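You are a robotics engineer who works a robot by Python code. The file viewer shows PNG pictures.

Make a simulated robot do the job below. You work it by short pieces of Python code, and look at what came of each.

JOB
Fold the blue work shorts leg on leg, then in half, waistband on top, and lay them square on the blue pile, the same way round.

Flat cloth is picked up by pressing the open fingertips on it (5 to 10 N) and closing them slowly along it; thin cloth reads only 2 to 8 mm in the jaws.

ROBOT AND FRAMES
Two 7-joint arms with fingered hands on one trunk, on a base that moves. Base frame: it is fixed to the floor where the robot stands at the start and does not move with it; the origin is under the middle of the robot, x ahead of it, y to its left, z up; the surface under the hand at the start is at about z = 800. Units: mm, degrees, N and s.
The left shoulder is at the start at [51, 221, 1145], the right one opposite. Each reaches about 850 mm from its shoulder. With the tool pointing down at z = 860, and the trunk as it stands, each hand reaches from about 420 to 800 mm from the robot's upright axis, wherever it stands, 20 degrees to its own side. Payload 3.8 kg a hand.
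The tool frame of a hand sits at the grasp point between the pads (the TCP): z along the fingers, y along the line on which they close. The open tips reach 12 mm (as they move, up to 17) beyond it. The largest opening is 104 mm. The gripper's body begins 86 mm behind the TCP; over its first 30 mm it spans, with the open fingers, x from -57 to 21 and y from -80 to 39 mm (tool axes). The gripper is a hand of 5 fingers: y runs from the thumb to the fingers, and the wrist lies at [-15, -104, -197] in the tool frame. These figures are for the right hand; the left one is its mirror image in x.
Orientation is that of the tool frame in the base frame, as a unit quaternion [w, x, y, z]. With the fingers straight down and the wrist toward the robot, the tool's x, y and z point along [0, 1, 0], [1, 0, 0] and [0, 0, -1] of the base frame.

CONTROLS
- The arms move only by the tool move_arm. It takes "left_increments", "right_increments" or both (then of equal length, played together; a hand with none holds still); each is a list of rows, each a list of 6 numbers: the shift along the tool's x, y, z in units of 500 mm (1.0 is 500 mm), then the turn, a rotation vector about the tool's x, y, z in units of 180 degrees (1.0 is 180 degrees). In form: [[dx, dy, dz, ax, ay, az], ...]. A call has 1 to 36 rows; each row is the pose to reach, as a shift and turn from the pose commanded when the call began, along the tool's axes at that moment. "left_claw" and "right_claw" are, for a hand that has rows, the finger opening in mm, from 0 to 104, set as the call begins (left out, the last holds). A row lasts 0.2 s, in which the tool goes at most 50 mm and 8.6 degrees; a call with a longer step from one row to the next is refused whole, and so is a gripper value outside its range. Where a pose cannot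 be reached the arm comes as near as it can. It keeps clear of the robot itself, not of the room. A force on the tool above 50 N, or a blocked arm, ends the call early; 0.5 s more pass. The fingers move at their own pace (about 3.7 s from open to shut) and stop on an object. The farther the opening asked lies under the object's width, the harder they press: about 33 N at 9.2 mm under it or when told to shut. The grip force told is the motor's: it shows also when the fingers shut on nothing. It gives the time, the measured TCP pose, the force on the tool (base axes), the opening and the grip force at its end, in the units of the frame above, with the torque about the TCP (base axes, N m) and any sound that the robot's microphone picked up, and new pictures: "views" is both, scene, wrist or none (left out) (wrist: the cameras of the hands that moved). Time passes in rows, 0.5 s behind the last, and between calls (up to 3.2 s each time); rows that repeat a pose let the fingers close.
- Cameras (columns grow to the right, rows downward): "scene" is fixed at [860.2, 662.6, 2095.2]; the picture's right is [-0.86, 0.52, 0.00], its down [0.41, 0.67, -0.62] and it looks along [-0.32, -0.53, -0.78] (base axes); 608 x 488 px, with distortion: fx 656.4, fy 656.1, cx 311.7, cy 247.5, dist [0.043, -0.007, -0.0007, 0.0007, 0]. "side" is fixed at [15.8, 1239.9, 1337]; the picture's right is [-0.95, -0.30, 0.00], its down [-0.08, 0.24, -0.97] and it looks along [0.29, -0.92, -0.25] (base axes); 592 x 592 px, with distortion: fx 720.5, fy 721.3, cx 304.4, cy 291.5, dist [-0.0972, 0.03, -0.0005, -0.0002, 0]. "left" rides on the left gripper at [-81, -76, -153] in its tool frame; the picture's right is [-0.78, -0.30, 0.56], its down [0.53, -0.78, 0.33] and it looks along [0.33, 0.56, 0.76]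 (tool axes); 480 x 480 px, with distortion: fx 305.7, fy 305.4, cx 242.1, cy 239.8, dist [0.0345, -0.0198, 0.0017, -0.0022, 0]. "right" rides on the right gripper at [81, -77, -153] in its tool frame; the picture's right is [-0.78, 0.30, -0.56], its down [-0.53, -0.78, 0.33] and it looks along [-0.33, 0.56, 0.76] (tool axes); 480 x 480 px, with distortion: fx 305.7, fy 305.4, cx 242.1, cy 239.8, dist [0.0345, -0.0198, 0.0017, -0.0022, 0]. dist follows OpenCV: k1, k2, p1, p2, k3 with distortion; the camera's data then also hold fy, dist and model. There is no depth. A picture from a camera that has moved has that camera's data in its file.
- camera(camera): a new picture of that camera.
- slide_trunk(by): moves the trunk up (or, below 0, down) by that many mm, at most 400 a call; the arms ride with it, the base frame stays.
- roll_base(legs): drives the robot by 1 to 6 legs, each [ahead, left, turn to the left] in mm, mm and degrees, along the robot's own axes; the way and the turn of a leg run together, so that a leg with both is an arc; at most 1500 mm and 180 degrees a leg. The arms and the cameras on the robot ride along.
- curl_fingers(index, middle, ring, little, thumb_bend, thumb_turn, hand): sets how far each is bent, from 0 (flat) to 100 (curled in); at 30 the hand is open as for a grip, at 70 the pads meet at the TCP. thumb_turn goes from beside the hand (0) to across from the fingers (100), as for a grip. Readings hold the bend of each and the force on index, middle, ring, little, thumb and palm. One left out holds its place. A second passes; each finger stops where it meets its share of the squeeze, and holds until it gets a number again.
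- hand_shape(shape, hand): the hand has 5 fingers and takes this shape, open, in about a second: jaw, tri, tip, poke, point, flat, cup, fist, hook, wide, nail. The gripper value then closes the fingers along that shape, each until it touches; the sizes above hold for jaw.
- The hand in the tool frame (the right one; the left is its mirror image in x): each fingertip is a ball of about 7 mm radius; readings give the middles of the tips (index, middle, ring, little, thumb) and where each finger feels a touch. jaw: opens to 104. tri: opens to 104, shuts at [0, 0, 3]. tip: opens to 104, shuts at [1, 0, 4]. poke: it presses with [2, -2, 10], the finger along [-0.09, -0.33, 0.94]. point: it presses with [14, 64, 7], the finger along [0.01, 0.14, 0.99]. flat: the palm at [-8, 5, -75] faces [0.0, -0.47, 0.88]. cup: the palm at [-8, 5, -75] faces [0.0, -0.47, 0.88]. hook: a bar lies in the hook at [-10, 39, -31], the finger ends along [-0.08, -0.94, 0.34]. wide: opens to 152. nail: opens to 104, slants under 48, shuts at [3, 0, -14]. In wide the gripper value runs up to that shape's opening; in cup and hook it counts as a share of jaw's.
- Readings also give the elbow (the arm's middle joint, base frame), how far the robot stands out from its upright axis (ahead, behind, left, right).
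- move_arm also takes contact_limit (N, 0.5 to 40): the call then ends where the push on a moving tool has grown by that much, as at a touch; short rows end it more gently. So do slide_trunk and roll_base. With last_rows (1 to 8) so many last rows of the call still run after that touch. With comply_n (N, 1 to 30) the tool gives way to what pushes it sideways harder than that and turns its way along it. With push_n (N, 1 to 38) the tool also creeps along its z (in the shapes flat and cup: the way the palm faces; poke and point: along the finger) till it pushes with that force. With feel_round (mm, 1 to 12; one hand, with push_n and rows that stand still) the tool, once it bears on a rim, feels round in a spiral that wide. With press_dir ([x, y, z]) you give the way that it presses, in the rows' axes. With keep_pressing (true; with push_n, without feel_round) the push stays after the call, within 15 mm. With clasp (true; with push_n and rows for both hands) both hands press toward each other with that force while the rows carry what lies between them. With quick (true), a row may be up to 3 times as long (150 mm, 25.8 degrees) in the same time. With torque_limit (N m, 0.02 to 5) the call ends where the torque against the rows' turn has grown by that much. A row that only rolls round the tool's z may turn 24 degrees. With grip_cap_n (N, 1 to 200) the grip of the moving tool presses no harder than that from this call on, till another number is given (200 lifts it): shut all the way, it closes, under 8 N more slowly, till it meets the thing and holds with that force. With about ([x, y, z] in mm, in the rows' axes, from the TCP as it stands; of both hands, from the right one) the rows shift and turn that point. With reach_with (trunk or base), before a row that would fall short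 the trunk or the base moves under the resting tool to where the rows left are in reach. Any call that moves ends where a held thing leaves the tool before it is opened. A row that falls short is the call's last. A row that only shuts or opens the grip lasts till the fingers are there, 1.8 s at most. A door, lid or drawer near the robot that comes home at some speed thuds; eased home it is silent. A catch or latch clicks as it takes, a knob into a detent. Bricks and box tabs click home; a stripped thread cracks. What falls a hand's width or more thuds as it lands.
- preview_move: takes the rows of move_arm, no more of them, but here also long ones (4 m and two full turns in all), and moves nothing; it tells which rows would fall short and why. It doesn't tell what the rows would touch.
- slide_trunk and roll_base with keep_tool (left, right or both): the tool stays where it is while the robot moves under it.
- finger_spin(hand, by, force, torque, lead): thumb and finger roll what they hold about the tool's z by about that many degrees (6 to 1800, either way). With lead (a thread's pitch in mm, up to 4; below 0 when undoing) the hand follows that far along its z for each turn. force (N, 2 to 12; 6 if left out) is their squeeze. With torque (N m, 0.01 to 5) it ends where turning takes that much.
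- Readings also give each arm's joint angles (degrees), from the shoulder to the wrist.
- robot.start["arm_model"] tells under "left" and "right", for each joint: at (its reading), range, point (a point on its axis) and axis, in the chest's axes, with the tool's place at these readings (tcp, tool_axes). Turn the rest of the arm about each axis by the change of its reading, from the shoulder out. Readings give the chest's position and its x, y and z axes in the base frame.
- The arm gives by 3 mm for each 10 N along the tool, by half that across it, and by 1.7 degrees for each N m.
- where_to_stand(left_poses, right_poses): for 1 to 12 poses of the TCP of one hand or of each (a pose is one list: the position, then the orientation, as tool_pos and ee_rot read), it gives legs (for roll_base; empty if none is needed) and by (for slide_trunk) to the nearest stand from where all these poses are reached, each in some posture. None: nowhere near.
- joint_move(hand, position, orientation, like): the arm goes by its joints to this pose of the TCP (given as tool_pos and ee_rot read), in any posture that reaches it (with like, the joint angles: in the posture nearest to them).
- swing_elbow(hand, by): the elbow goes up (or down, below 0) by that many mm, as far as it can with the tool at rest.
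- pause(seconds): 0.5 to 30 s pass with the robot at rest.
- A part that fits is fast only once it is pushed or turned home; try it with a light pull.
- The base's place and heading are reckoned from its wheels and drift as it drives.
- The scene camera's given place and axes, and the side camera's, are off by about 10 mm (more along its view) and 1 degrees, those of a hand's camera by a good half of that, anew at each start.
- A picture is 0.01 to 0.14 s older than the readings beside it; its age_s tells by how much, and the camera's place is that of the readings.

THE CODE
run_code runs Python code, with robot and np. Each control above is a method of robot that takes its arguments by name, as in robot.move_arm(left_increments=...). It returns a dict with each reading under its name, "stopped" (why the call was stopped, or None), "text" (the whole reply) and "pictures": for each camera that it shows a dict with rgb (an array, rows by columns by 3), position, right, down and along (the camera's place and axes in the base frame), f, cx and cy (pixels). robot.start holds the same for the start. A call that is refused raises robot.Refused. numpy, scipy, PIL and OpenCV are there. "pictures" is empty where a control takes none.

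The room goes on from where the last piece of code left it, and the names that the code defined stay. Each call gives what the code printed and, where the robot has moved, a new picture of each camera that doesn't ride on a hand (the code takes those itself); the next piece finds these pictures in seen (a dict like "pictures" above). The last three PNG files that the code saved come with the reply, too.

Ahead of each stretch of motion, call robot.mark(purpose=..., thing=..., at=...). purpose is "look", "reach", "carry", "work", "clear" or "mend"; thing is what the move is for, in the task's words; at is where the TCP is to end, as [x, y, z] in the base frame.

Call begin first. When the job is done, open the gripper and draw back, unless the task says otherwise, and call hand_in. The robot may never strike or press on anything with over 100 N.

Request:
begin()

```text
The code runs in /workdir/runs/start0.
time_s: 0.0
left_tool_pos: [515.9, 104.4, 1044.7]
left_ee_rot: [0.001, 0.708, 0.707, -0.001]
left_wrist_force: [0.0, 0.0, 0.0]
left_ft_torque: [0.0, 0.0, 0.0]
left_grip_width: 103.6
left_grip_force: 0.1
left_shape: jaw
left_bend: [30.0, 30.0, 30.0, 30.0, 30.0, 97.0]
left_finger forces: [0.0, 0.0, 0.0, 0.0, 0.0, 0.0]
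left_fingertips: [[-6.3, 58.4, 3.5], [10.8, 59.6, 4.0], [28.5, 60.5, -0.2], [43.2, 56.9, -19.1], [-0.6, -58.5, 2.2]]
left_joint angles: [74.1, 34.0, -46.1, 114.5, 46.0, -106.4, 54.1]
left_elbow: [291.0, 366.8, 1060.0]
right_tool_pos: [422.0, -240.9, 1045.2]
right_ee_rot: [-0.004, 0.706, 0.708, 0.002]
right_wrist_force: [0.0, 0.0, 0.0]
right_ft_torque: [0.0, 0.0, 0.0]
right_grip_width: 103.6
right_grip_force: 0.0
right_shape: jaw
right_bend: [30.0, 30.0, 30.0, 30.0, 30.0, 97.0]
right_finger forces: [0.0, 0.0, 0.0, 0.1, 0.1, 0.1]
right_fingertips: [[5.7, 57.8, 3.3], [-10.9, 59.0, 4.6], [-28.4, 59.1, 0.5], [-42.9, 57.4, -19.0], [-0.1, -58.8, 2.8]]
right_joint angles: [1.6, 108.0, 23.5, 136.5, 83.9, -65.5, 58.0]
right_elbow: [90.2, -495.1, 1243.1]
trunk travel left (down, up): [-223.0, 233.0]
robot x, y, heading: [-2.2, -2.1, 0.2]
stands out: [590.0, 330.0, 440.0, 570.0]
chest position: [11.6, -0.1, 1150.4]
chest axes: [[0.9897, 0.0, -0.1431], [0.0, 1.0, 0.0], [0.1431, 0.0, 0.9897]]
at 0 s; pictures: scene, side
```

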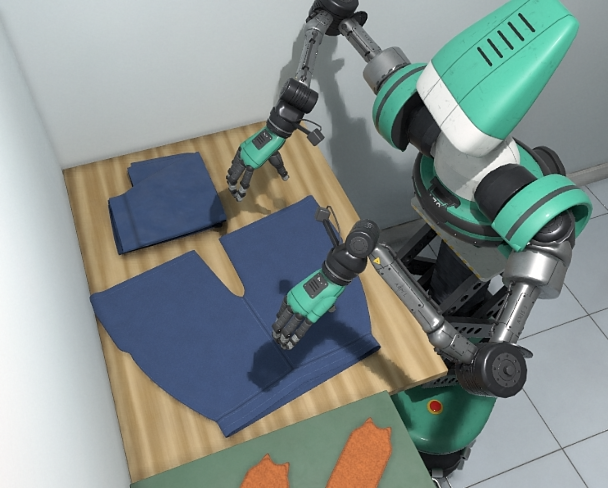

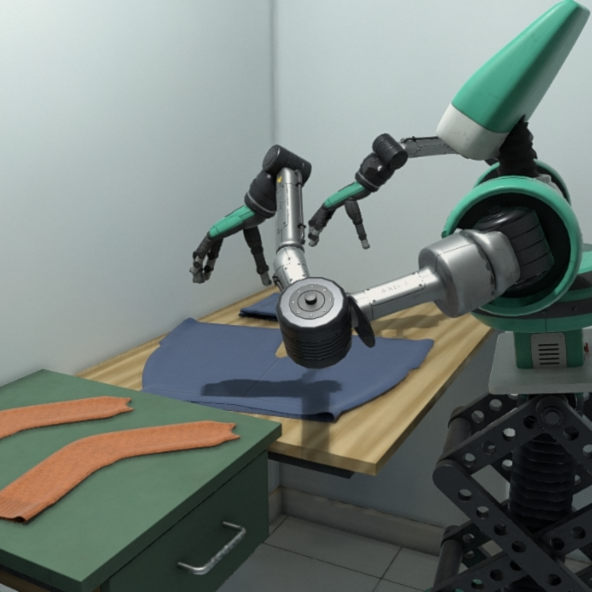

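```python
import cv2, json
from PIL import Image
print(robot.start.keys())
for k,v in robot.start['pictures'].items():
    print(k, {a:(b if a!='rgb' else b.shape) for a,b in v.items()})
print(robot.start['arm_model'])
P={}
for c in ['scene','side','left','right']:
    r=robot.camera(camera=c)
    P[c]=r['pictures'][c]
    print(c, {a:(b if a!='rgb' else b.shape) for a,b in P[c].items()})
def up(img,s=3):
    return cv2.resize(img,None,fx=s,fy=s,interpolation=cv2.INTER_CUBIC)
Image.fromarray(up(P['scene']['rgb'][100:488,40:480],3)).save('s.png')
Image.fromarray(up(P['left']['rgb'],2)).save('l.png')
Image.fromarray(up(P['right']['rgb'],2)).save('r.png')
```

```text
dict_keys(['stopped', 'text', 'time_s', 'left_tool_pos', 'left_ee_rot', 'left_wrist_force', 'left_ft_torque', 'left_grip_width', 'left_grip_force', 'left_shape', 'left_bend', 'left_finger forces', 'left_fingertips', 'left_joint angles', 'left_elbow', 'right_tool_pos', 'right_ee_rot', 'right_wrist_force', 'right_ft_torque', 'right_grip_width', 'right_grip_force', 'right_shape', 'right_bend', 'right_finger forces', 'right_fingertips', 'right_joint angles', 'right_elbow', 'trunk travel left (down, up)', 'robot x, y, heading', 'stands out', 'chest position', 'chest axes', 'pictures', 'arm_model'])
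scene {'position': array([ 860.2,  662.6, 2095.2]), 'right': array([-0.8555,  0.5178,  0.    ]), 'down': array([ 0.4056,  0.6701, -0.6216]), 'along': array([-0.3219, -0.5318, -0.7833]), 'f': 656.4, 'cx': 311.7, 'cy': 247.5, 'fy': 656.1, 'dist': array([ 0.043 , -0.007 , -0.0007,  0.0007,  0.    ]), 'model': 'radial', 'age_s': 0.107, 'rgb': (488, 608, 3)}
right {'position': array([ 345.5, -160.9, 1198.8]), 'right': array([ 0.2997, -0.7805,  0.5486]), 'down': array([-0.776 , -0.534 , -0.3357]), 'along': array([ 0.5549, -0.3251, -0.7658]), 'f': 305.7, 'cx': 242.1, 'cy': 239.8, 'fy': 305.4, 'dist': array([ 0.0345, -0.0198,  0.0017, -0.0022,  0.    ]), 'model': 'radial', 'age_s': 0.104, 'rgb': (480, 480, 3)}
left {'position': array([ 439.6,   24.4, 1198.2]), 'right': array([-0.2967, -0.7774, -0.5547]), 'down': array([-0.7761,  0.5347, -0.3342]), 'along': array([ 0.5564,  0.3315, -0.7619]), 'f': 305.7, 'cx': 242.1, 'cy': 239.8, 'fy': 305.4, 'dist': array([ 0.0345, -0.0198,  0.0017, -0.0022,  0.    ]), 'model': 'radial', 'age_s': 0.128, 'rgb': (480, 480, 3)}
side {'position': array([  15.8, 1239.9, 1337. ]), 'right': array([-0.9526, -0.3042,  0.    ]), 'down': array([-0.0766,  0.2398, -0.9678]), 'along': array([ 0.2944, -0.9219, -0.2518]), 'f': 720.5, 'cx': 304.4, 'cy': 291.5, 'fy': 721.3, 'dist': array([-0.0972,  0.03  , -0.0005, -0.0002,  0.    ]), 'model': 'radial', 'age_s': 0.103, 'rgb': (592, 592, 3)}
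{'left': {'at': [74.14, 34.04, -46.14, 114.46, 46.0, -106.36, 54.1], 'range': [[-66.0, 170.0], [-23.0, 147.0], [-147.0, 147.0], [2.0, 144.0], [-164.0, 164.0], [-115.0, 115.0], [-172.0, 172.0]], 'point': [[39.7, 152.1, 0.2], [39.7, 221.1, 0.2], [109.5, 270.2, -19.6], [289.6, 366.9, -49.4], [338.6, 293.3, 14.3], [382.2, 120.3, 148.2], [421.3, 120.1, 109.4]], 'axis': [[0.0, -1.0, 0.0], [0.273, 0.0, 0.962], [-0.7972, -0.5597, 0.2263], [0.1763, -0.5742, -0.7995], [-0.1955, 0.7756, -0.6002], [-0.5716, -0.5874, -0.5729], [-0.7096, 0.0033, 0.7046]], 'slides': [False, False, False, False, False, False, False], 'tcp': [513.7, 104.5, -32.1], 'tool_axes': [[0.0014, 1.0, -0.0032], [0.9898, -0.001, 0.1427], [0.1427, -0.0034, -0.9898]]}, 'right': {'at': [1.62, 108.01, 23.5, 136.47, 83.86, -65.53, 58.02], 'range': [[-66.0, 170.0], [-23.0, 147.0], [-147.0, 147.0], [2.0, 144.0], [-164.0, 164.0], [-115.0, 115.0], [-172.0, 172.0]], 'point': [[39.7, -152.0, 0.2], [39.7, -221.1, 0.2], [38.9, -304.4, 27.3], [63.9, -495.1, 102.5], [149.3, -430.6, 123.3], [289.9, -257.8, 135.5], [328.8, -257.3, 96.7]], 'axis': [[0.0, -1.0, 0.0], [-0.9996, 0.0, -0.0285], [-0.0088, -0.951, 0.3092], [-0.4235, 0.2836, 0.8603], [0.6303, 0.7744, 0.055], [0.6016, -0.532, 0.5959], [0.7077, 0.0091, -0.7064]], 'slides': [False, False, False, False, False, False, False], 'tcp': [420.9, -240.7, -45.0], 'tool_axes': [[-0.0045, 1.0, 0.0084], [0.9901, 0.0033, 0.1401], [0.14, 0.0089, -0.9901]]}}
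scene {'position': array([ 860.2,  662.6, 2095.2]), 'right': array([-0.8555,  0.5178,  0.    ]), 'down': array([ 0.4056,  0.6701, -0.6216]), 'along': array([-0.3219, -0.5318, -0.7833]), 'f': 656.4, 'cx': 311.7, 'cy': 247.5, 'fy': 656.1, 'dist': array([ 0.043 , -0.007 , -0.0007,  0.0007,  0.    ]), 'model': 'radial', 'age_s': 0.107, 'rgb': (488, 608, 3)}
side {'position': array([  15.8, 1239.9, 1337. ]), 'right': array([-0.9526, -0.3042,  0.    ]), 'down': array([-0.0766,  0.2398, -0.9678]), 'along': array([ 0.2944, -0.9219, -0.2518]), 'f': 720.5, 'cx': 304.4, 'cy': 291.5, 'fy': 721.3, 'dist': array([-0.0972,  0.03  , -0.0005, -0.0002,  0.    ]), 'model': 'radial', 'age_s': 0.103, 'rgb': (592, 592, 3)}
left {'position': array([ 439.6,   24.4, 1198.2]), 'right': array([-0.2967, -0.7774, -0.5547]), 'down': array([-0.7761,  0.5347, -0.3342]), 'along': array([ 0.5564,  0.3315, -0.7619]), 'f': 305.7, 'cx': 242.1, 'cy': 239.8, 'fy': 305.4, 'dist': array([ 0.0345, -0.0198,  0.0017, -0.0022,  0.    ]), 'model': 'radial', 'age_s': 0.128, 'rgb': (480, 480, 3)}
right {'position': array([ 345.5, -160.9, 1198.8]), 'right': array([ 0.2997, -0.7805,  0.5486]), 'down': array([-0.776 , -0.534 , -0.3357]), 'along': array([ 0.5549, -0.3251, -0.7658]), 'f': 305.7, 'cx': 242.1, 'cy': 239.8, 'fy': 305.4, 'dist': array([ 0.0345, -0.0198,  0.0017, -0.0022,  0.    ]), 'model': 'radial', 'age_s': 0.104, 'rgb': (480, 480, 3)}
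at 0 s; pictures: s.png, l.png, r.png
```

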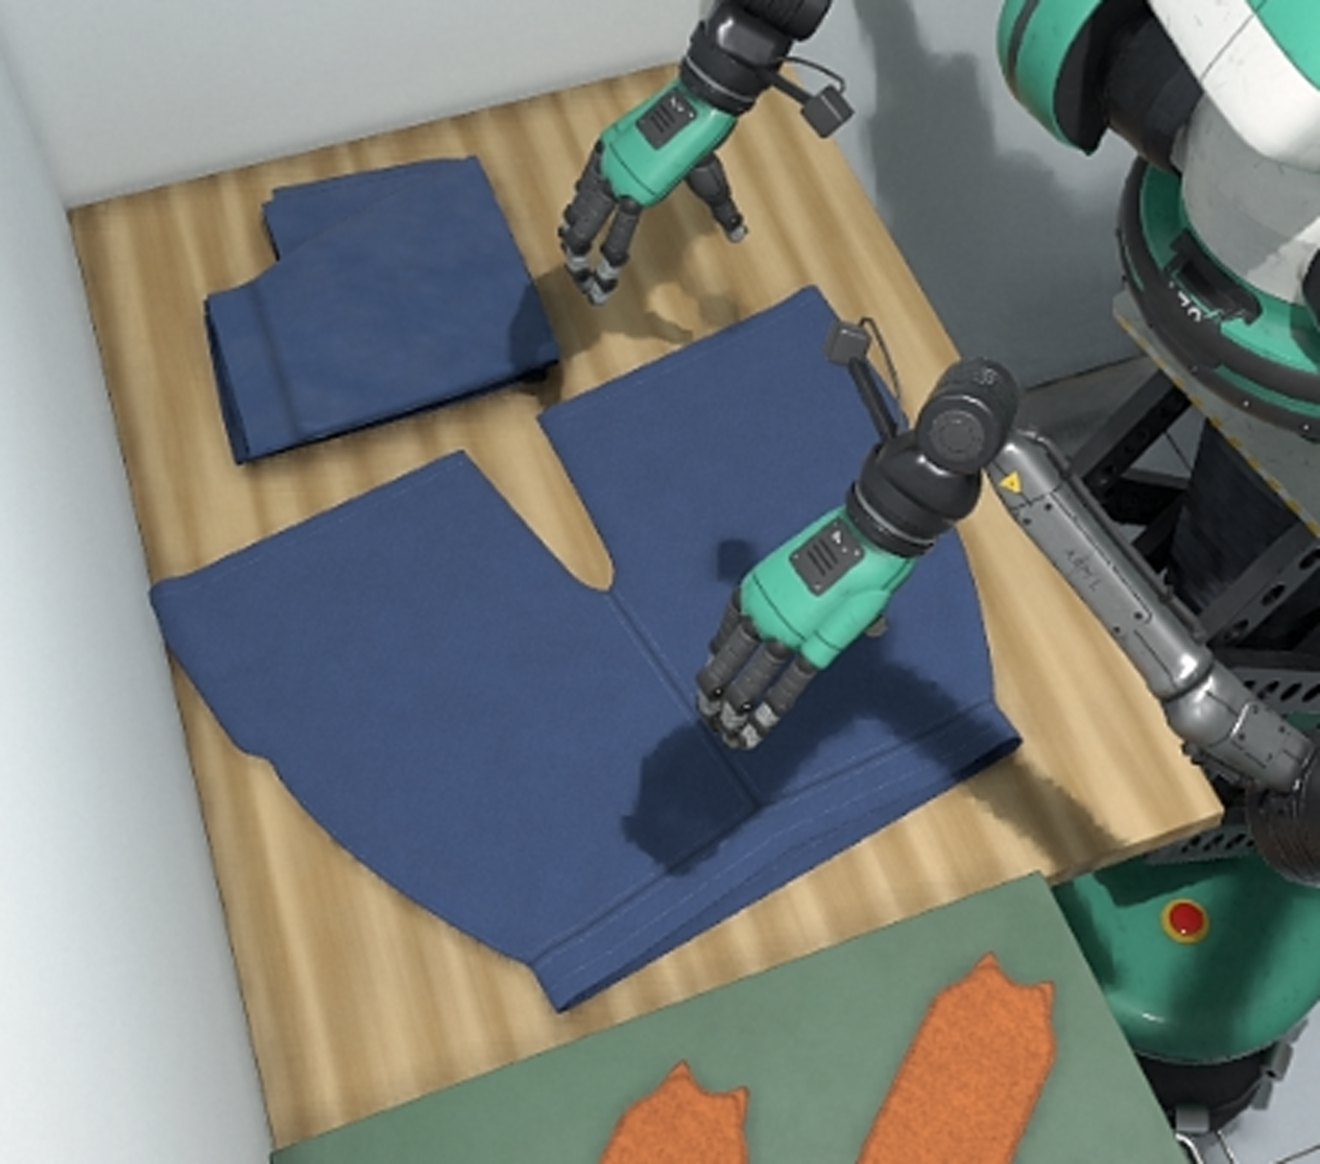

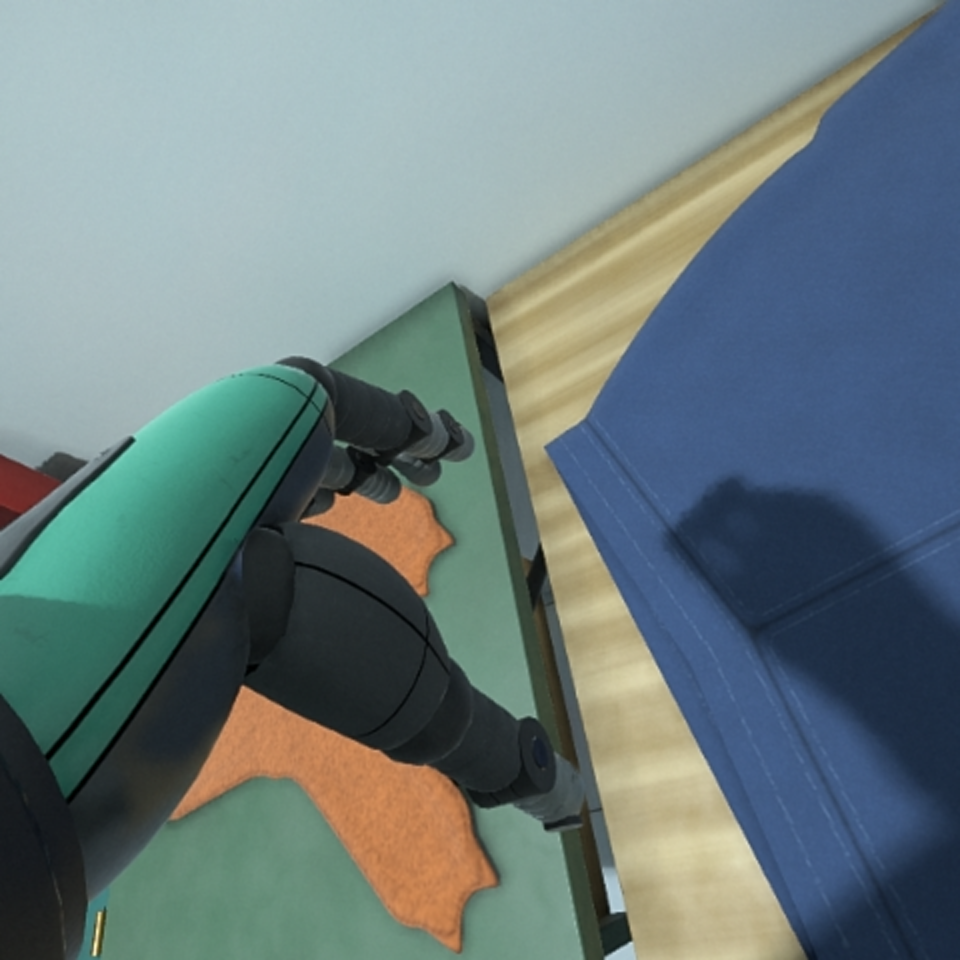

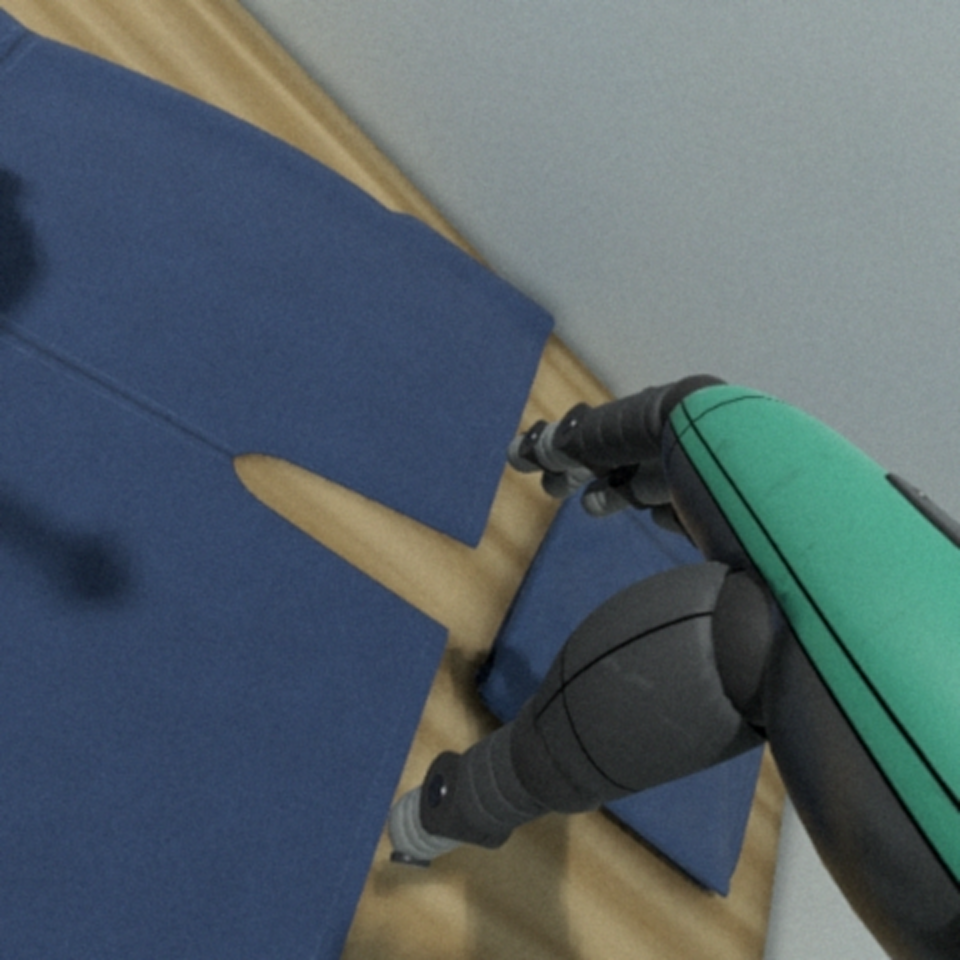

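```python
from scipy.spatial.transform import Rotation as Rot, Slerp
def Kd(c):
    return np.array([[c['f'],0,c['cx']],[0,c.get('fy',c['f']),c['cy']],[0,0,1.]]), np.array(c.get('dist',np.zeros(5)),float)
def Rc(c):
    return np.array([c['right'],c['down'],c['along']],float)
def proj(c,X):
    X=np.asarray(X,float).reshape(-1,3)
    Y=(X-c['position'])@Rc(c).T
    K,d=Kd(c)
    x=Y[:,0]/Y[:,2]; y=Y[:,1]/Y[:,2]
    r2=x*x+y*y
    k=1+d[0]*r2+d[1]*r2**2+d[4]*r2**3
    xd=x*k+2*d[2]*x*y+d[3]*(r2+2*x*x); yd=y*k+d[2]*(r2+2*y*y)+2*d[3]*x*y
    uv=np.stack([K[0,0]*xd+K[0,2],K[1,1]*yd+K[1,2]],1)
    uv[(Y[:,2]<=1)|(r2>2.0)]=-1e4
    return uv
def ray(c,u,v):
    K,d=Kd(c)
    p=cv2.undistortPoints(np.array([[[u,v]]],float),K,d)[0,0]
    r=Rc(c).T@np.array([p[0],p[1],1.]); return r/np.linalg.norm(r)
def bp(c,u,v,z=800):
    r=ray(c,u,v); return c['position']+r*(z-c['position'][2])/r[2]
def tri(obs):
    A=np.zeros((3,3));b=np.zeros(3)
    for c,u,v in obs:
        r=ray(c,u,v);M=np.eye(3)-np.outer(r,r);A+=M;b+=M@c['position']
    X=np.linalg.solve(A,b)
    return X,[np.round(proj(c,X)[0]-[u,v],1) for c,u,v in obs]
def ortho(c,z=800,xr=(150,1000),yr=(-750,450),s=1.0,grid=True,gain=1.0,step=100):
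    # picture: up = +x, left = +y
    xs=np.arange(xr[1],xr[0],-1/s); ys=np.arange(yr[1],yr[0],-1/s)
    Yg,Xg=np.meshgrid(ys,xs)
    uv=proj(c,np.stack([Xg.ravel(),Yg.ravel(),np.full(Xg.size,z)],1)).astype(np.float32)
    im=cv2.remap(c['rgb'],uv[:,0].reshape(Xg.shape),uv[:,1].reshape(Xg.shape),cv2.INTER_CUBIC)
    im=np.clip(im*gain,0,255).astype(np.uint8)
    if grid:
        ov=im.copy()
        for x in range(int(np.ceil(xr[0]/step))*step,xr[1],step):
            r=int((xr[1]-x)*s); cv2.line(ov,(0,r),(im.shape[1],r),(255,255,0),1); cv2.putText(im,str(x),(2,r-2),0,0.45,(255,0,0),1);cv2.putText(ov,str(x),(2,r-2),0,0.45,(255,0,0),1)
        for y in range(int(np.ceil(yr[0]/step))*step,yr[1],step):
            q=int((yr[1]-y)*s); cv2.line(ov,(q,0),(q,im.shape[0]),(255,255,0),1); cv2.putText(im,str(y),(q+2,12),0,0.45,(255,0,0),1);cv2.putText(ov,str(y),(q+2,12),0,0.45,(255,0,0),1)
        im=cv2.addWeighted(im,0.7,ov,0.3,0)
    return im
def save(im,n): Image.fromarray(im).save(n)
save(ortho(P['scene'],gain=1.2),'o1.png');save(ortho(P['left']),'o2.png');save(ortho(P['right'],gain=1.3),'o3.png')
```

```text
at 0 s; pictures: o1.png, o2.png, o3.png
```

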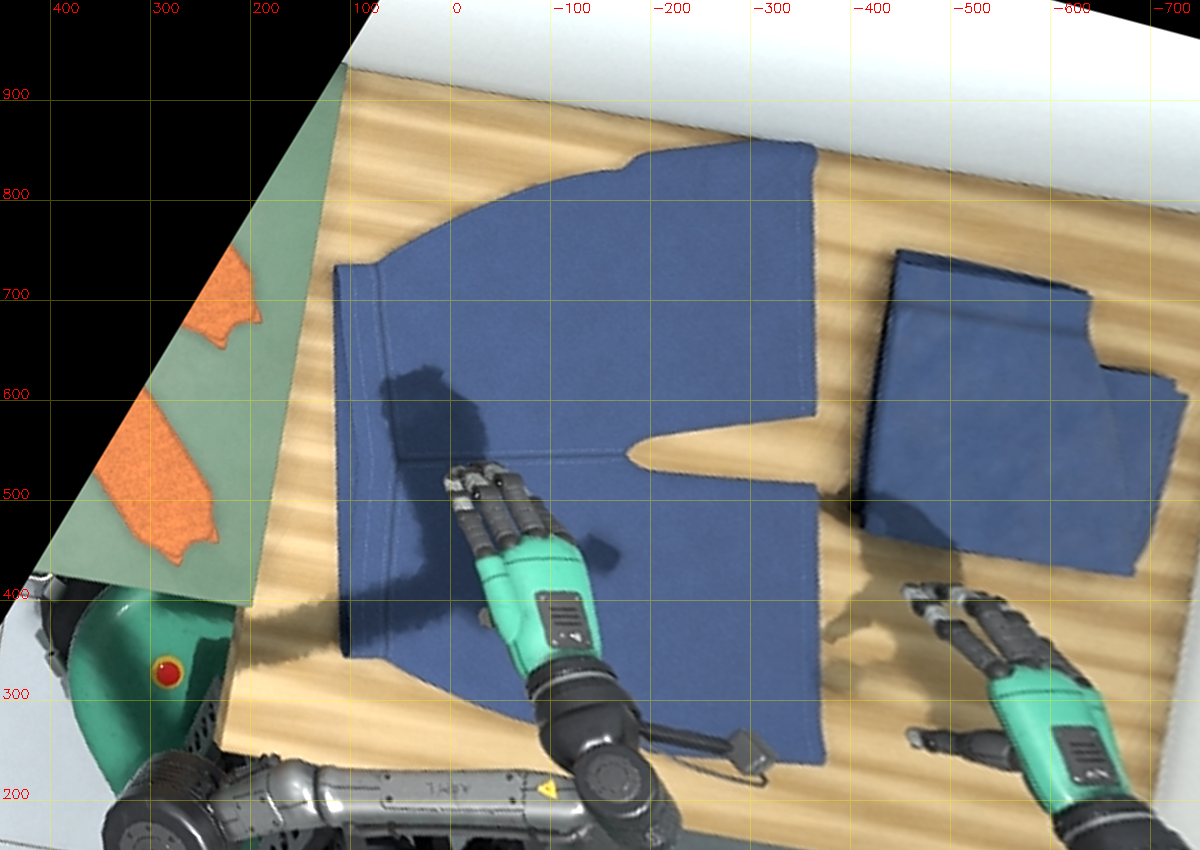

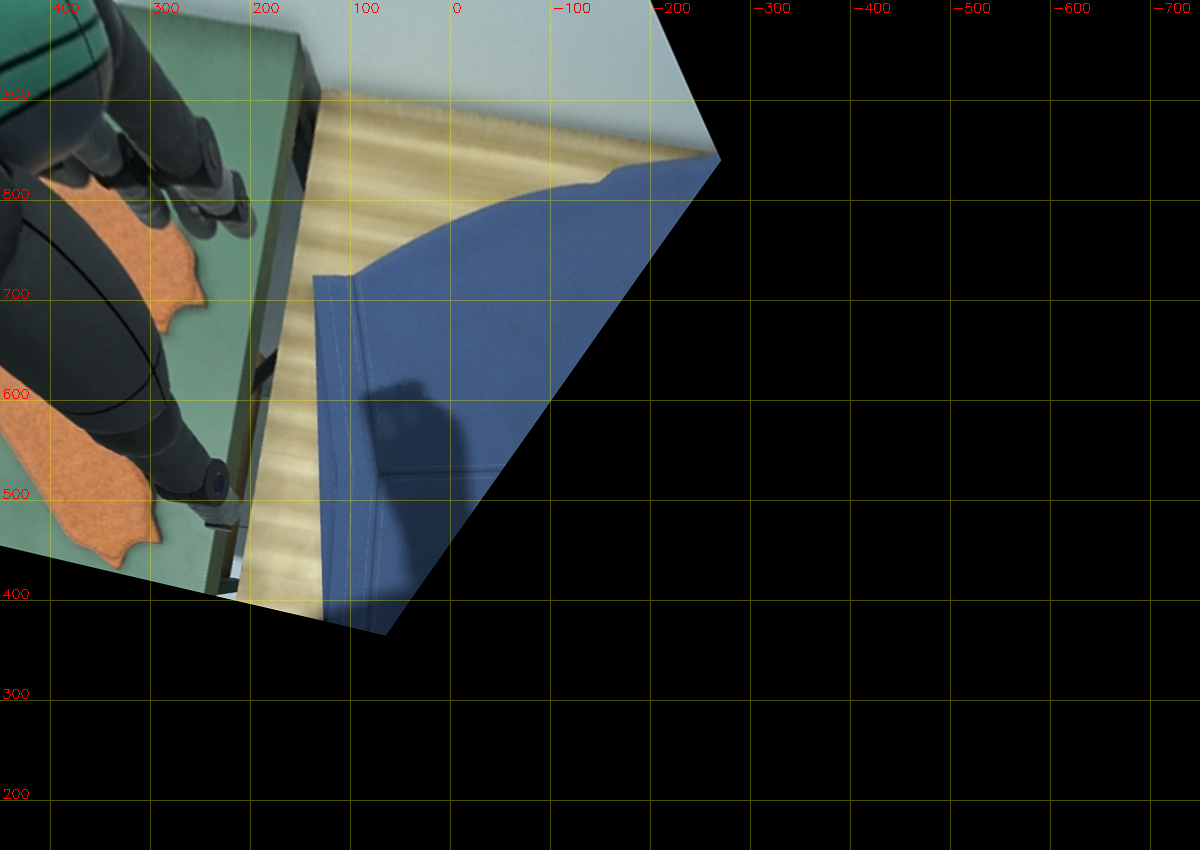

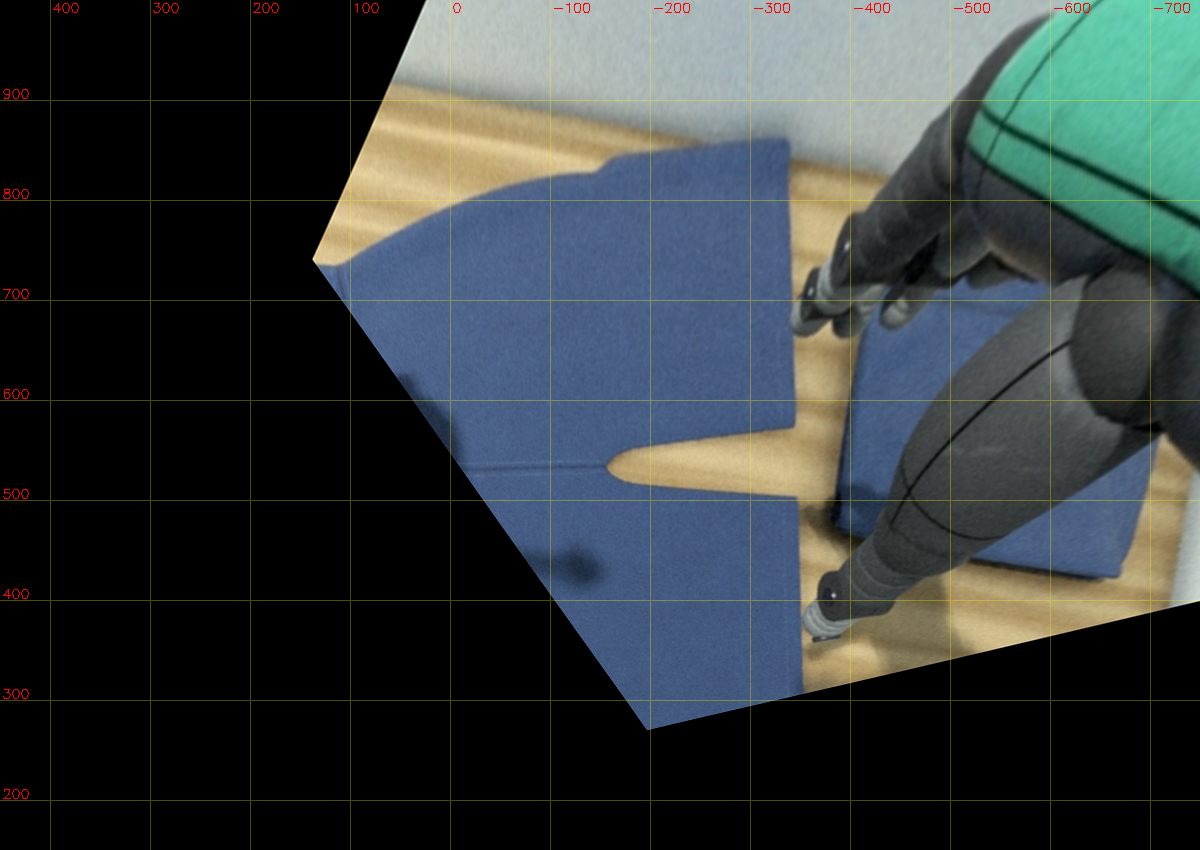

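```python
def crop(c,u0,v0,u1,v1,s=8,gain=1.0,step=10,marks=None,gam=1.0):
    img=c['rgb'] if isinstance(c,dict) else c
    im=cv2.resize(img[v0:v1,u0:u1],None,fx=s,fy=s,interpolation=cv2.INTER_CUBIC)
    im=np.clip(255*(im/255.)**gam*gain,0,255).astype(np.uint8)
    if step:
        for u in range((u0//step+1)*step,u1,step):
            q=int((u-u0+0.5)*s); cv2.line(im,(q,0),(q,6),(255,0,0),1); cv2.putText(im,str(u),(q-12,18),0,0.35,(255,0,0),1)
        for v in range((v0//step+1)*step,v1,step):
            q=int((v-v0+0.5)*s); cv2.line(im,(0,q),(6,q),(255,0,0),1); cv2.putText(im,str(v),(8,q+4),0,0.35,(255,0,0),1)
    if marks is not None:
        for u,v in marks:
            cv2.drawMarker(im,(int((u-u0+0.5)*s),int((v-v0+0.5)*s)),(255,0,0),cv2.MARKER_CROSS,10,1)
    return im
def avgpic(cam,n=6):
    ps=[robot.camera(camera=cam)['pictures'][cam] for i in range(n)]
    c=dict(ps[0]); c['rgb']=np.mean([p['rgb'] for p in ps],0).round().astype(np.uint8); return c
P0={c:avgpic(c) for c in ['scene','side','left','right']}
save(crop(P0['scene'],95,140,245,270,8,gain=1.3,gam=0.8),'a.png')
save(crop(P0['side'],130,270,450,440,4,gain=1.2,gam=0.8,step=20),'b.png')
save(crop(P0['right'],200,200,420,470,4,gain=1.3,gam=0.8,step=20),'c.png')
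```

```text
at 0 s; pictures: a.png, b.png, c.png
```

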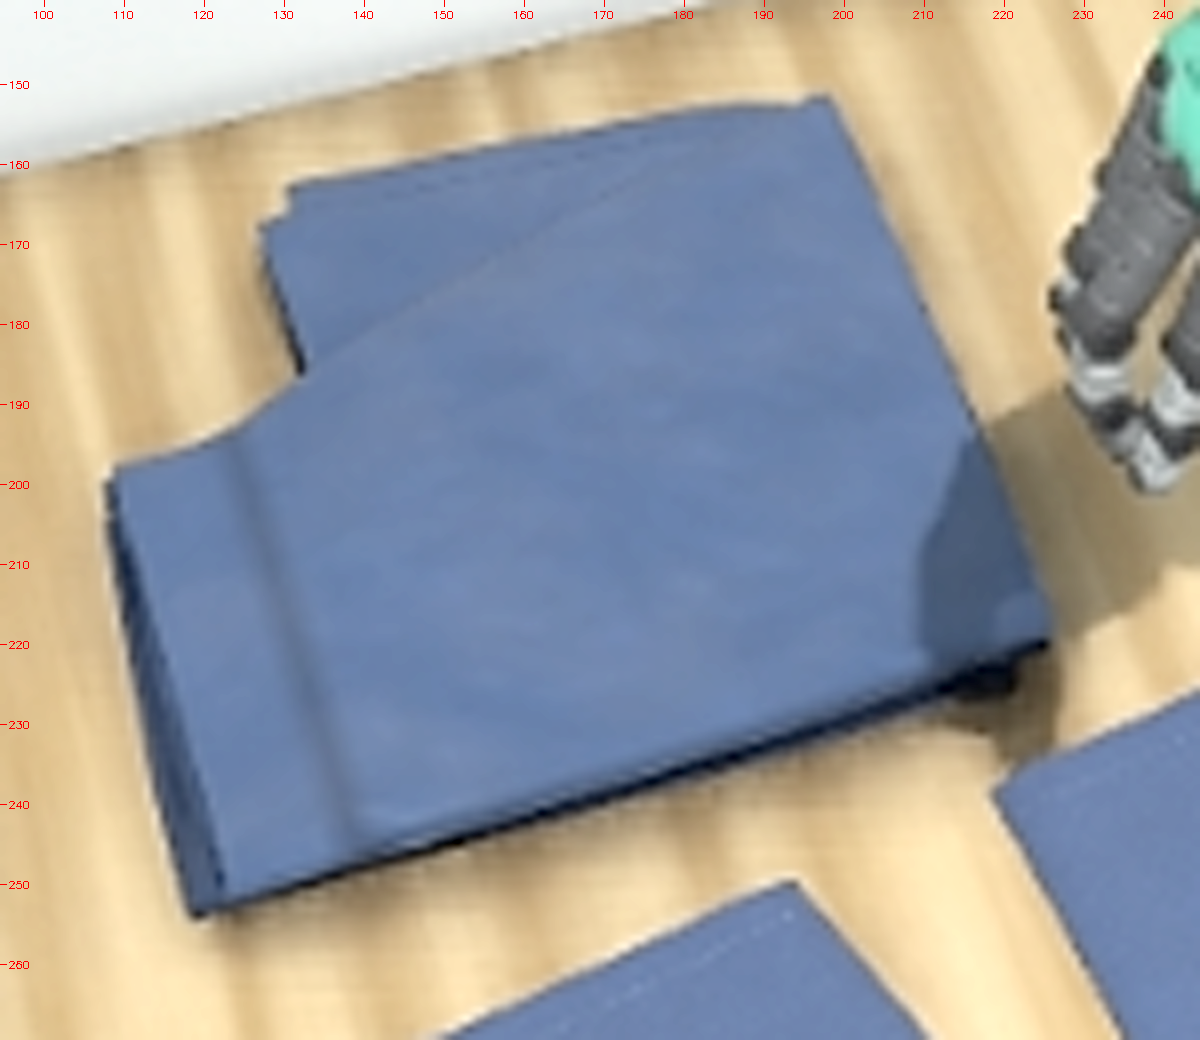

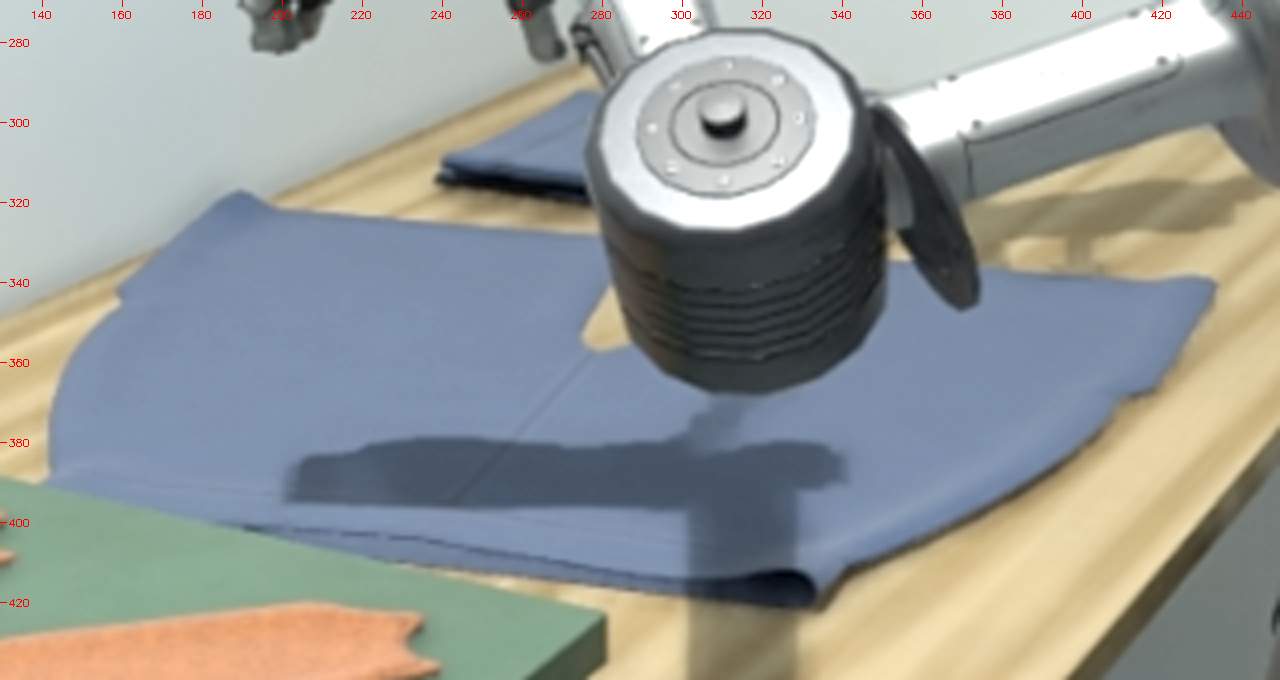

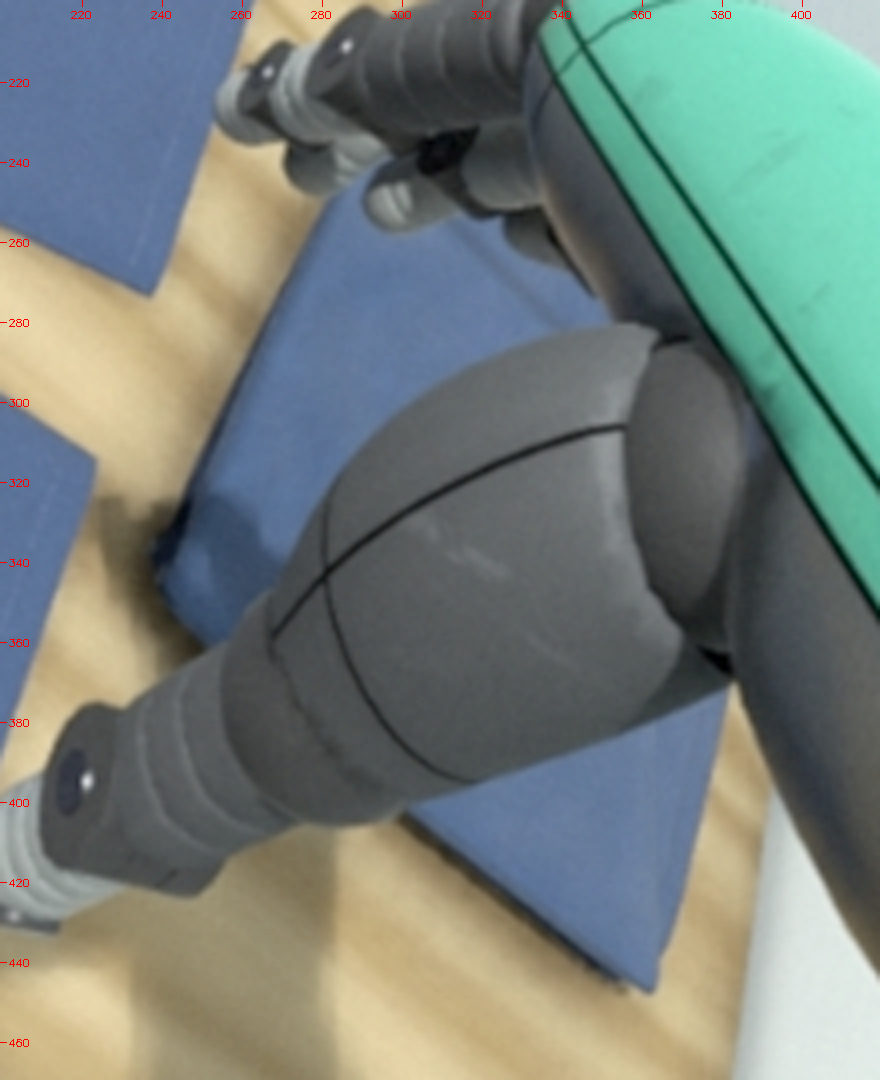

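```python
def tiles(c,pts,h=14,s=10,cols=4,**k):
    ims=[]
    for n,(u,v) in pts.items():
        u0=int(round(u))-h; v0=int(round(v))-h
        pad=cv2.copyMakeBorder(c['rgb'],50,50,50,50,cv2.BORDER_CONSTANT)
        im=cv2.resize(pad[v0+50:v0+50+2*h+1,u0+50:u0+50+2*h+1],None,fx=s,fy=s,interpolation=cv2.INTER_CUBIC)
        im=np.clip(255*(im/255.)**0.75*1.15,0,255).astype(np.uint8)
        cv2.drawMarker(im,(int((u-u0+0.5)*s),int((v-v0+0.5)*s)),(255,0,0),cv2.MARKER_CROSS,12,1)
        cv2.putText(im,f"{n} {u:.1f},{v:.1f}",(3,14),0,0.45,(255,255,0),1)
        ims.append(im)
    while len(ims)%cols: ims.append(np.zeros_like(ims[0]))
    return np.vstack([np.hstack(ims[i:i+cols]) for i in range(0,len(ims),cols)])
ob={'scene':dict(wf=(225.7,437),wn=(380,347),cr=(242.3,296.7),hif=(194,249.6),hin=(218.7,238.7),hon=(311.3,195),hof=(90,297),jn=(293.7,368.3),wf2=(217,421.5),notch=(130,353),tnl=(447,371),gn=(386,390.5),gf=(130.5,484.5),pnl=(226,219.5),pnr=(198,151.3),pfl=(119,254),sockA=(369.3,417.3),sockB=(390.7,427.3),sockC=(267.3,453.3),sockD=(289,462.3)),
'left':dict(wf=(272,223),wf2=(293,209.5),jn=(378,316),notch=(406.5,71),gf=(226,140.5),sockA=(228.5,475),sockB=(249,441),sockC=(212.5,298),sockD=(227,270)),
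'right':dict(cr=(116.5,229),hif=(237.5,273.5),hin=(223.5,314.5),hof=(277,160),wf2=(17.5,16),notch=(194,104.5),pnl=(237.5,339),pnr=(362.5,447.5)),
'side':dict(wn=(333.5,421.5),cr=(277,357),hon=(433.5,340.5),hof=(190,317),jn=(242,396.5),pfl=(238.5,314.5),gn=(281,423),gf=(44,369.5),tnl=(376,463))}
save(tiles(P0['scene'],ob['scene'],cols=5,s=8),'a.png')
save(np.vstack([tiles(P0['left'],ob['left'],cols=5,s=8),tiles(P0['right'],ob['right'],cols=5,s=8)]),'b.png')
save(np.vstack([tiles(P0['side'],ob['side'],cols=5,s=8),cv2.resize(crop(P0['side'],0,360,290,480,4,step=10),(1160,480))]),'c.png')
```

```text
at 0 s; pictures: a.png, b.png, c.png
```

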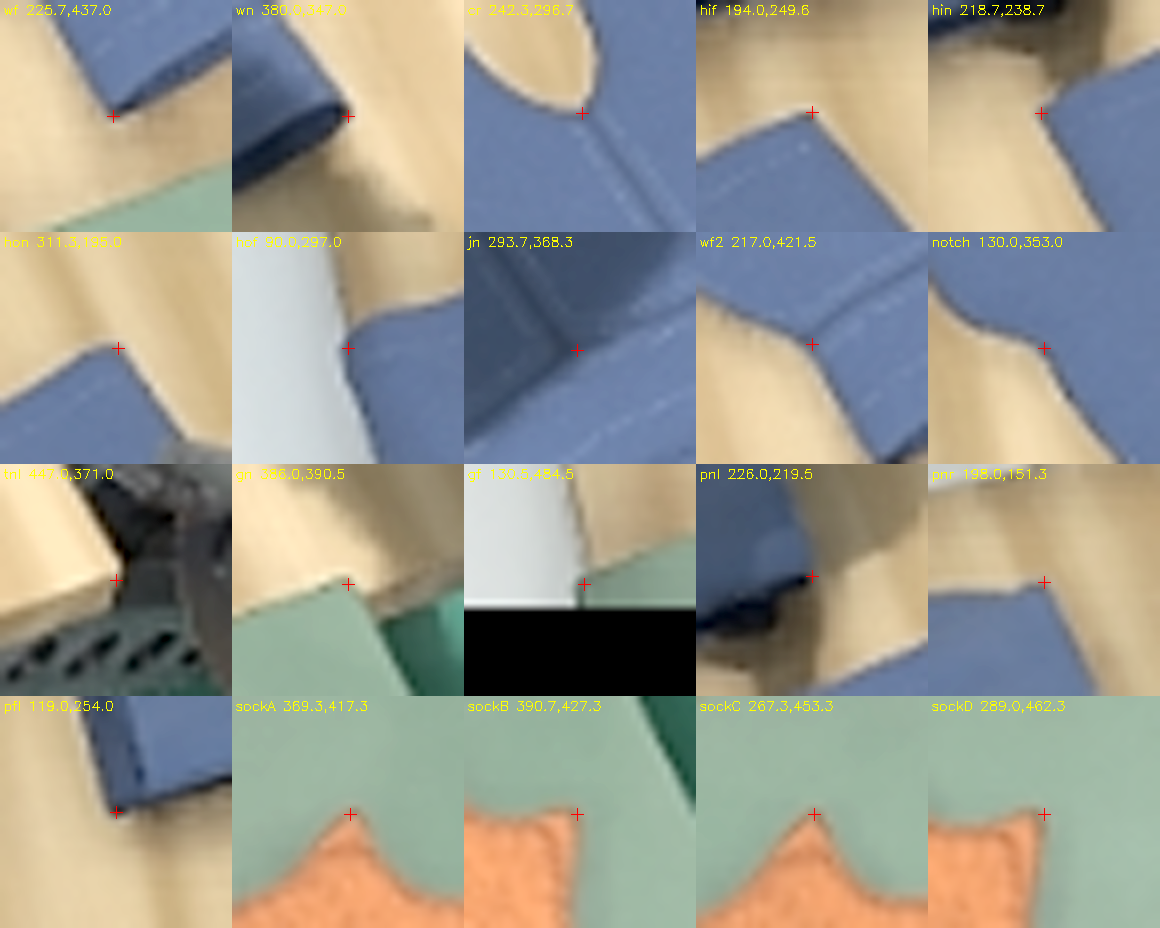

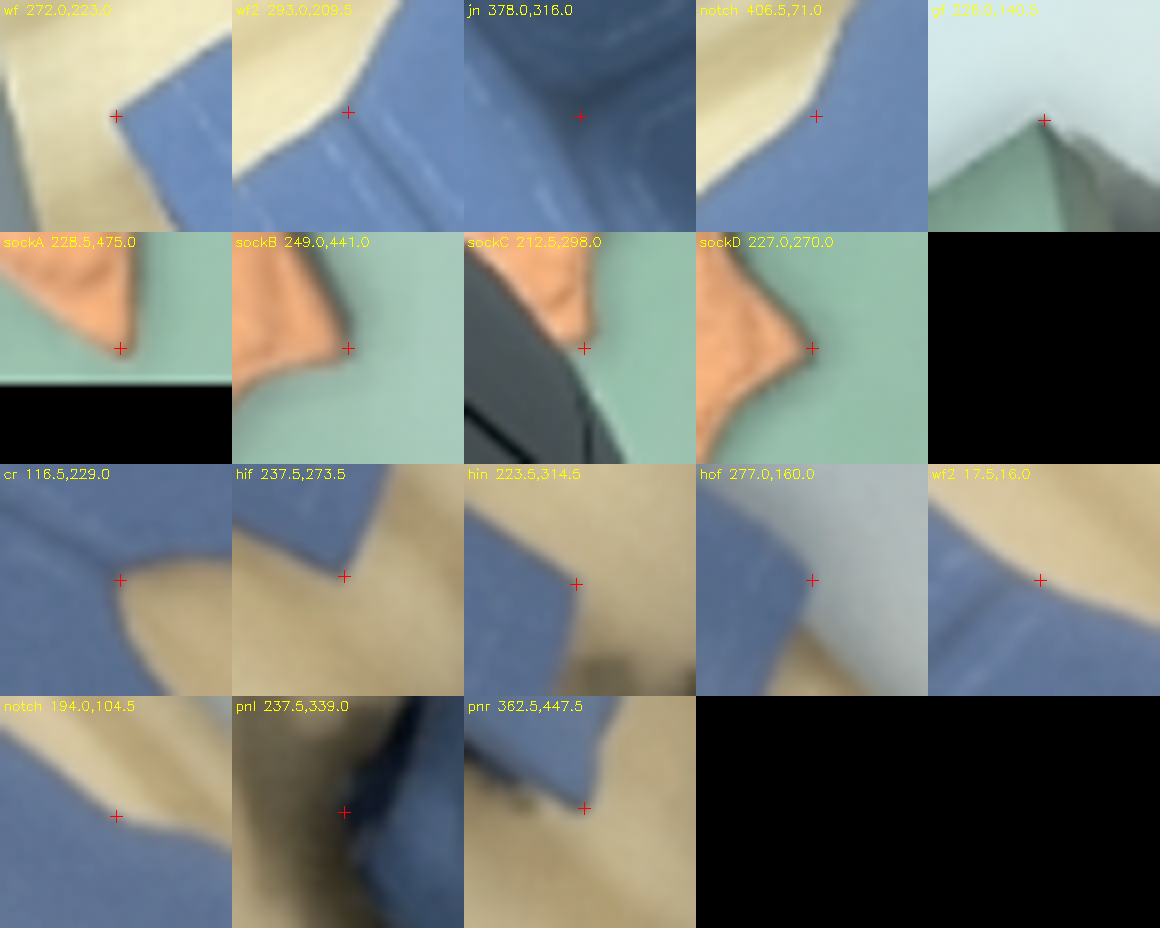

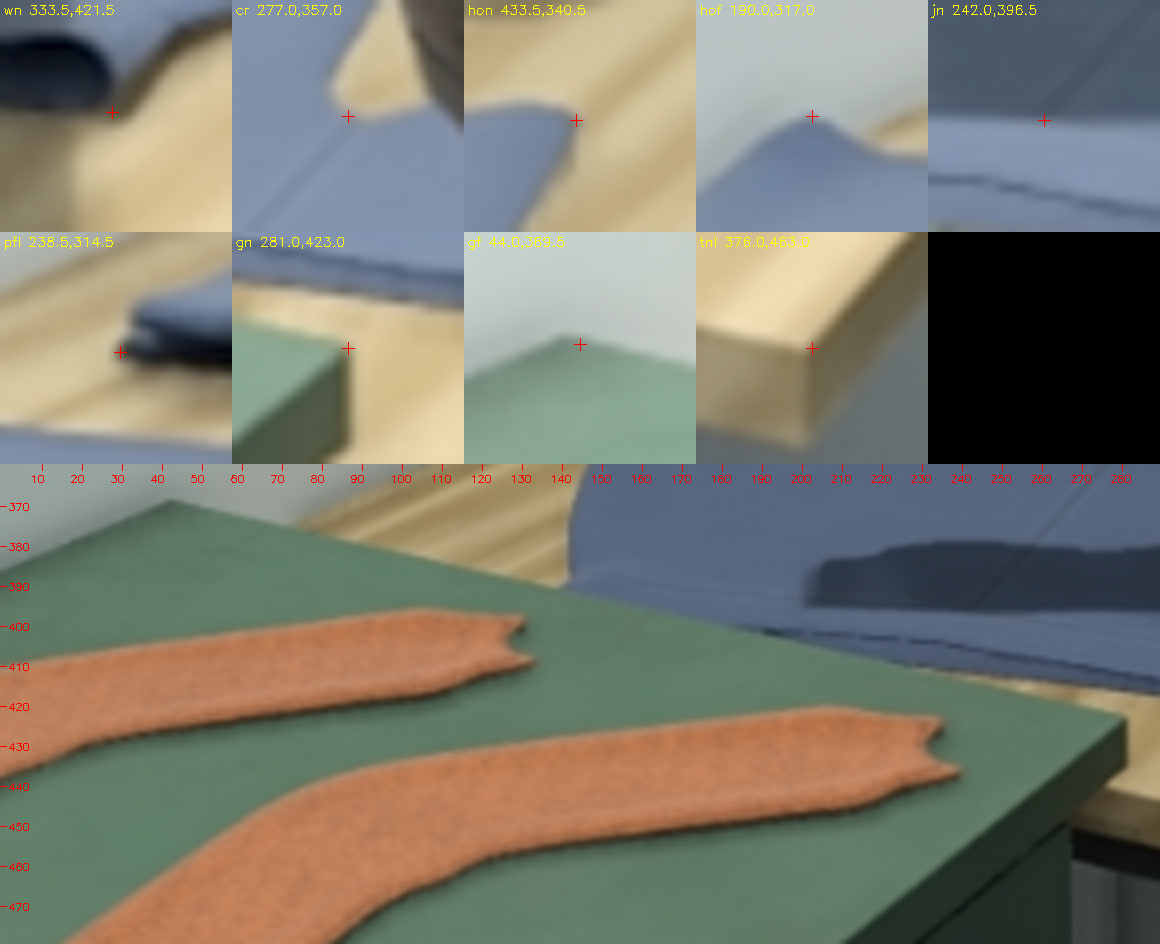

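```python
def q2R(q): return Rot.from_quat([q[1],q[2],q[3],q[0]]).as_matrix()
def R2q(R):
    q=Rot.from_matrix(R).as_quat(); return [q[3],q[0],q[1],q[2]]
def tips(r,h): return np.array(r[h+'_tool_pos'])+np.array(r[h+'_fingertips'])@q2R(r[h+'_ee_rot']).T
S0=robot.start
T={h:tips(S0,h) for h in ['left','right']}
print(T)
a=crop(P0['scene'],220,160,310,215,6,step=10,marks=proj(P0['scene'],T['right']),gam=0.8)
b=crop(P0['scene'],260,305,350,360,6,step=10,marks=proj(P0['scene'],T['left']),gam=0.8)
c=crop(P0['side'],185,245,275,300,6,step=10,marks=proj(P0['side'],T['left']),gam=0.8)
d=crop(P0['side'],295,210,385,265,6,step=10,marks=proj(P0['side'],T['right']),gam=0.8)
save(np.vstack([np.hstack([a,b]),np.hstack([c,d])]),'a.png')
e=crop(P0['left'],160,190,310,430,4,step=20,marks=proj(P0['left'],T['left']),gam=0.8)
f=crop(P0['right'],180,200,330,440,4,step=20,marks=proj(P0['right'],T['right']),gam=0.8)
save(np.hstack([e,f]),'b.png')
for c in P0:
    for h in T: print(c,h,proj(P0[c],T[h]).round(1).tolist())
```

```text
{'left': array([[ 574.2910301 ,   98.00759353, 1041.2179398 ],
       [ 575.51519745,  115.1043986 , 1040.66960509],
       [ 576.44022255,  132.81491087, 1044.8195549 ],
       [ 572.86104124,  147.57335321, 1063.67791752],
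       [ 457.39920599,  103.87646924, 1042.50158803]]), 'right': array([[ 479.77410715, -235.00803825, 1041.7857168 ],
       [ 481.01716321, -251.59293802, 1040.34144841],
       [ 481.17810347, -269.12673148, 1044.29242108],
       [ 479.57435602, -283.79638699, 1063.67331893],
       [ 363.19279798, -241.14328412, 1042.56489017]])}
scene left [[286.0, 334.2], [290.0, 341.5], [294.4, 347.9], [300.0, 347.9], [340.7, 308.6]]
scene right [[247.5, 201.0], [243.5, 196.8], [239.6, 190.6], [236.4, 180.0], [292.5, 179.0]]
side left [[201.6, 274.6], [196.8, 276.9], [191.8, 276.8], [189.4, 268.2], [261.2, 279.3]]
side right [[307.5, 244.0], [309.2, 243.2], [311.5, 240.1], [314.1, 230.4], [360.2, 246.2]]
left left [[228.0, 222.1], [210.3, 233.9], [188.8, 243.9], [156.4, 250.3], [280.4, 400.6]]
left right [[-10000.0, -10000.0], [-10000.0, -10000.0], [-10000.0, -10000.0], [-10000.0, -10000.0], [-10000.0, -10000.0]]
right left [[-10000.0, -10000.0], [-10000.0, -10000.0], [-10000.0, -10000.0], [-10000.0, -10000.0], [-10000.0, -10000.0]]
right right [[258.8, 223.2], [275.2, 235.0], [296.0, 245.7], [329.2, 249.6], [206.6, 401.8]]
at 0 s; pictures: a.png, b.png
```

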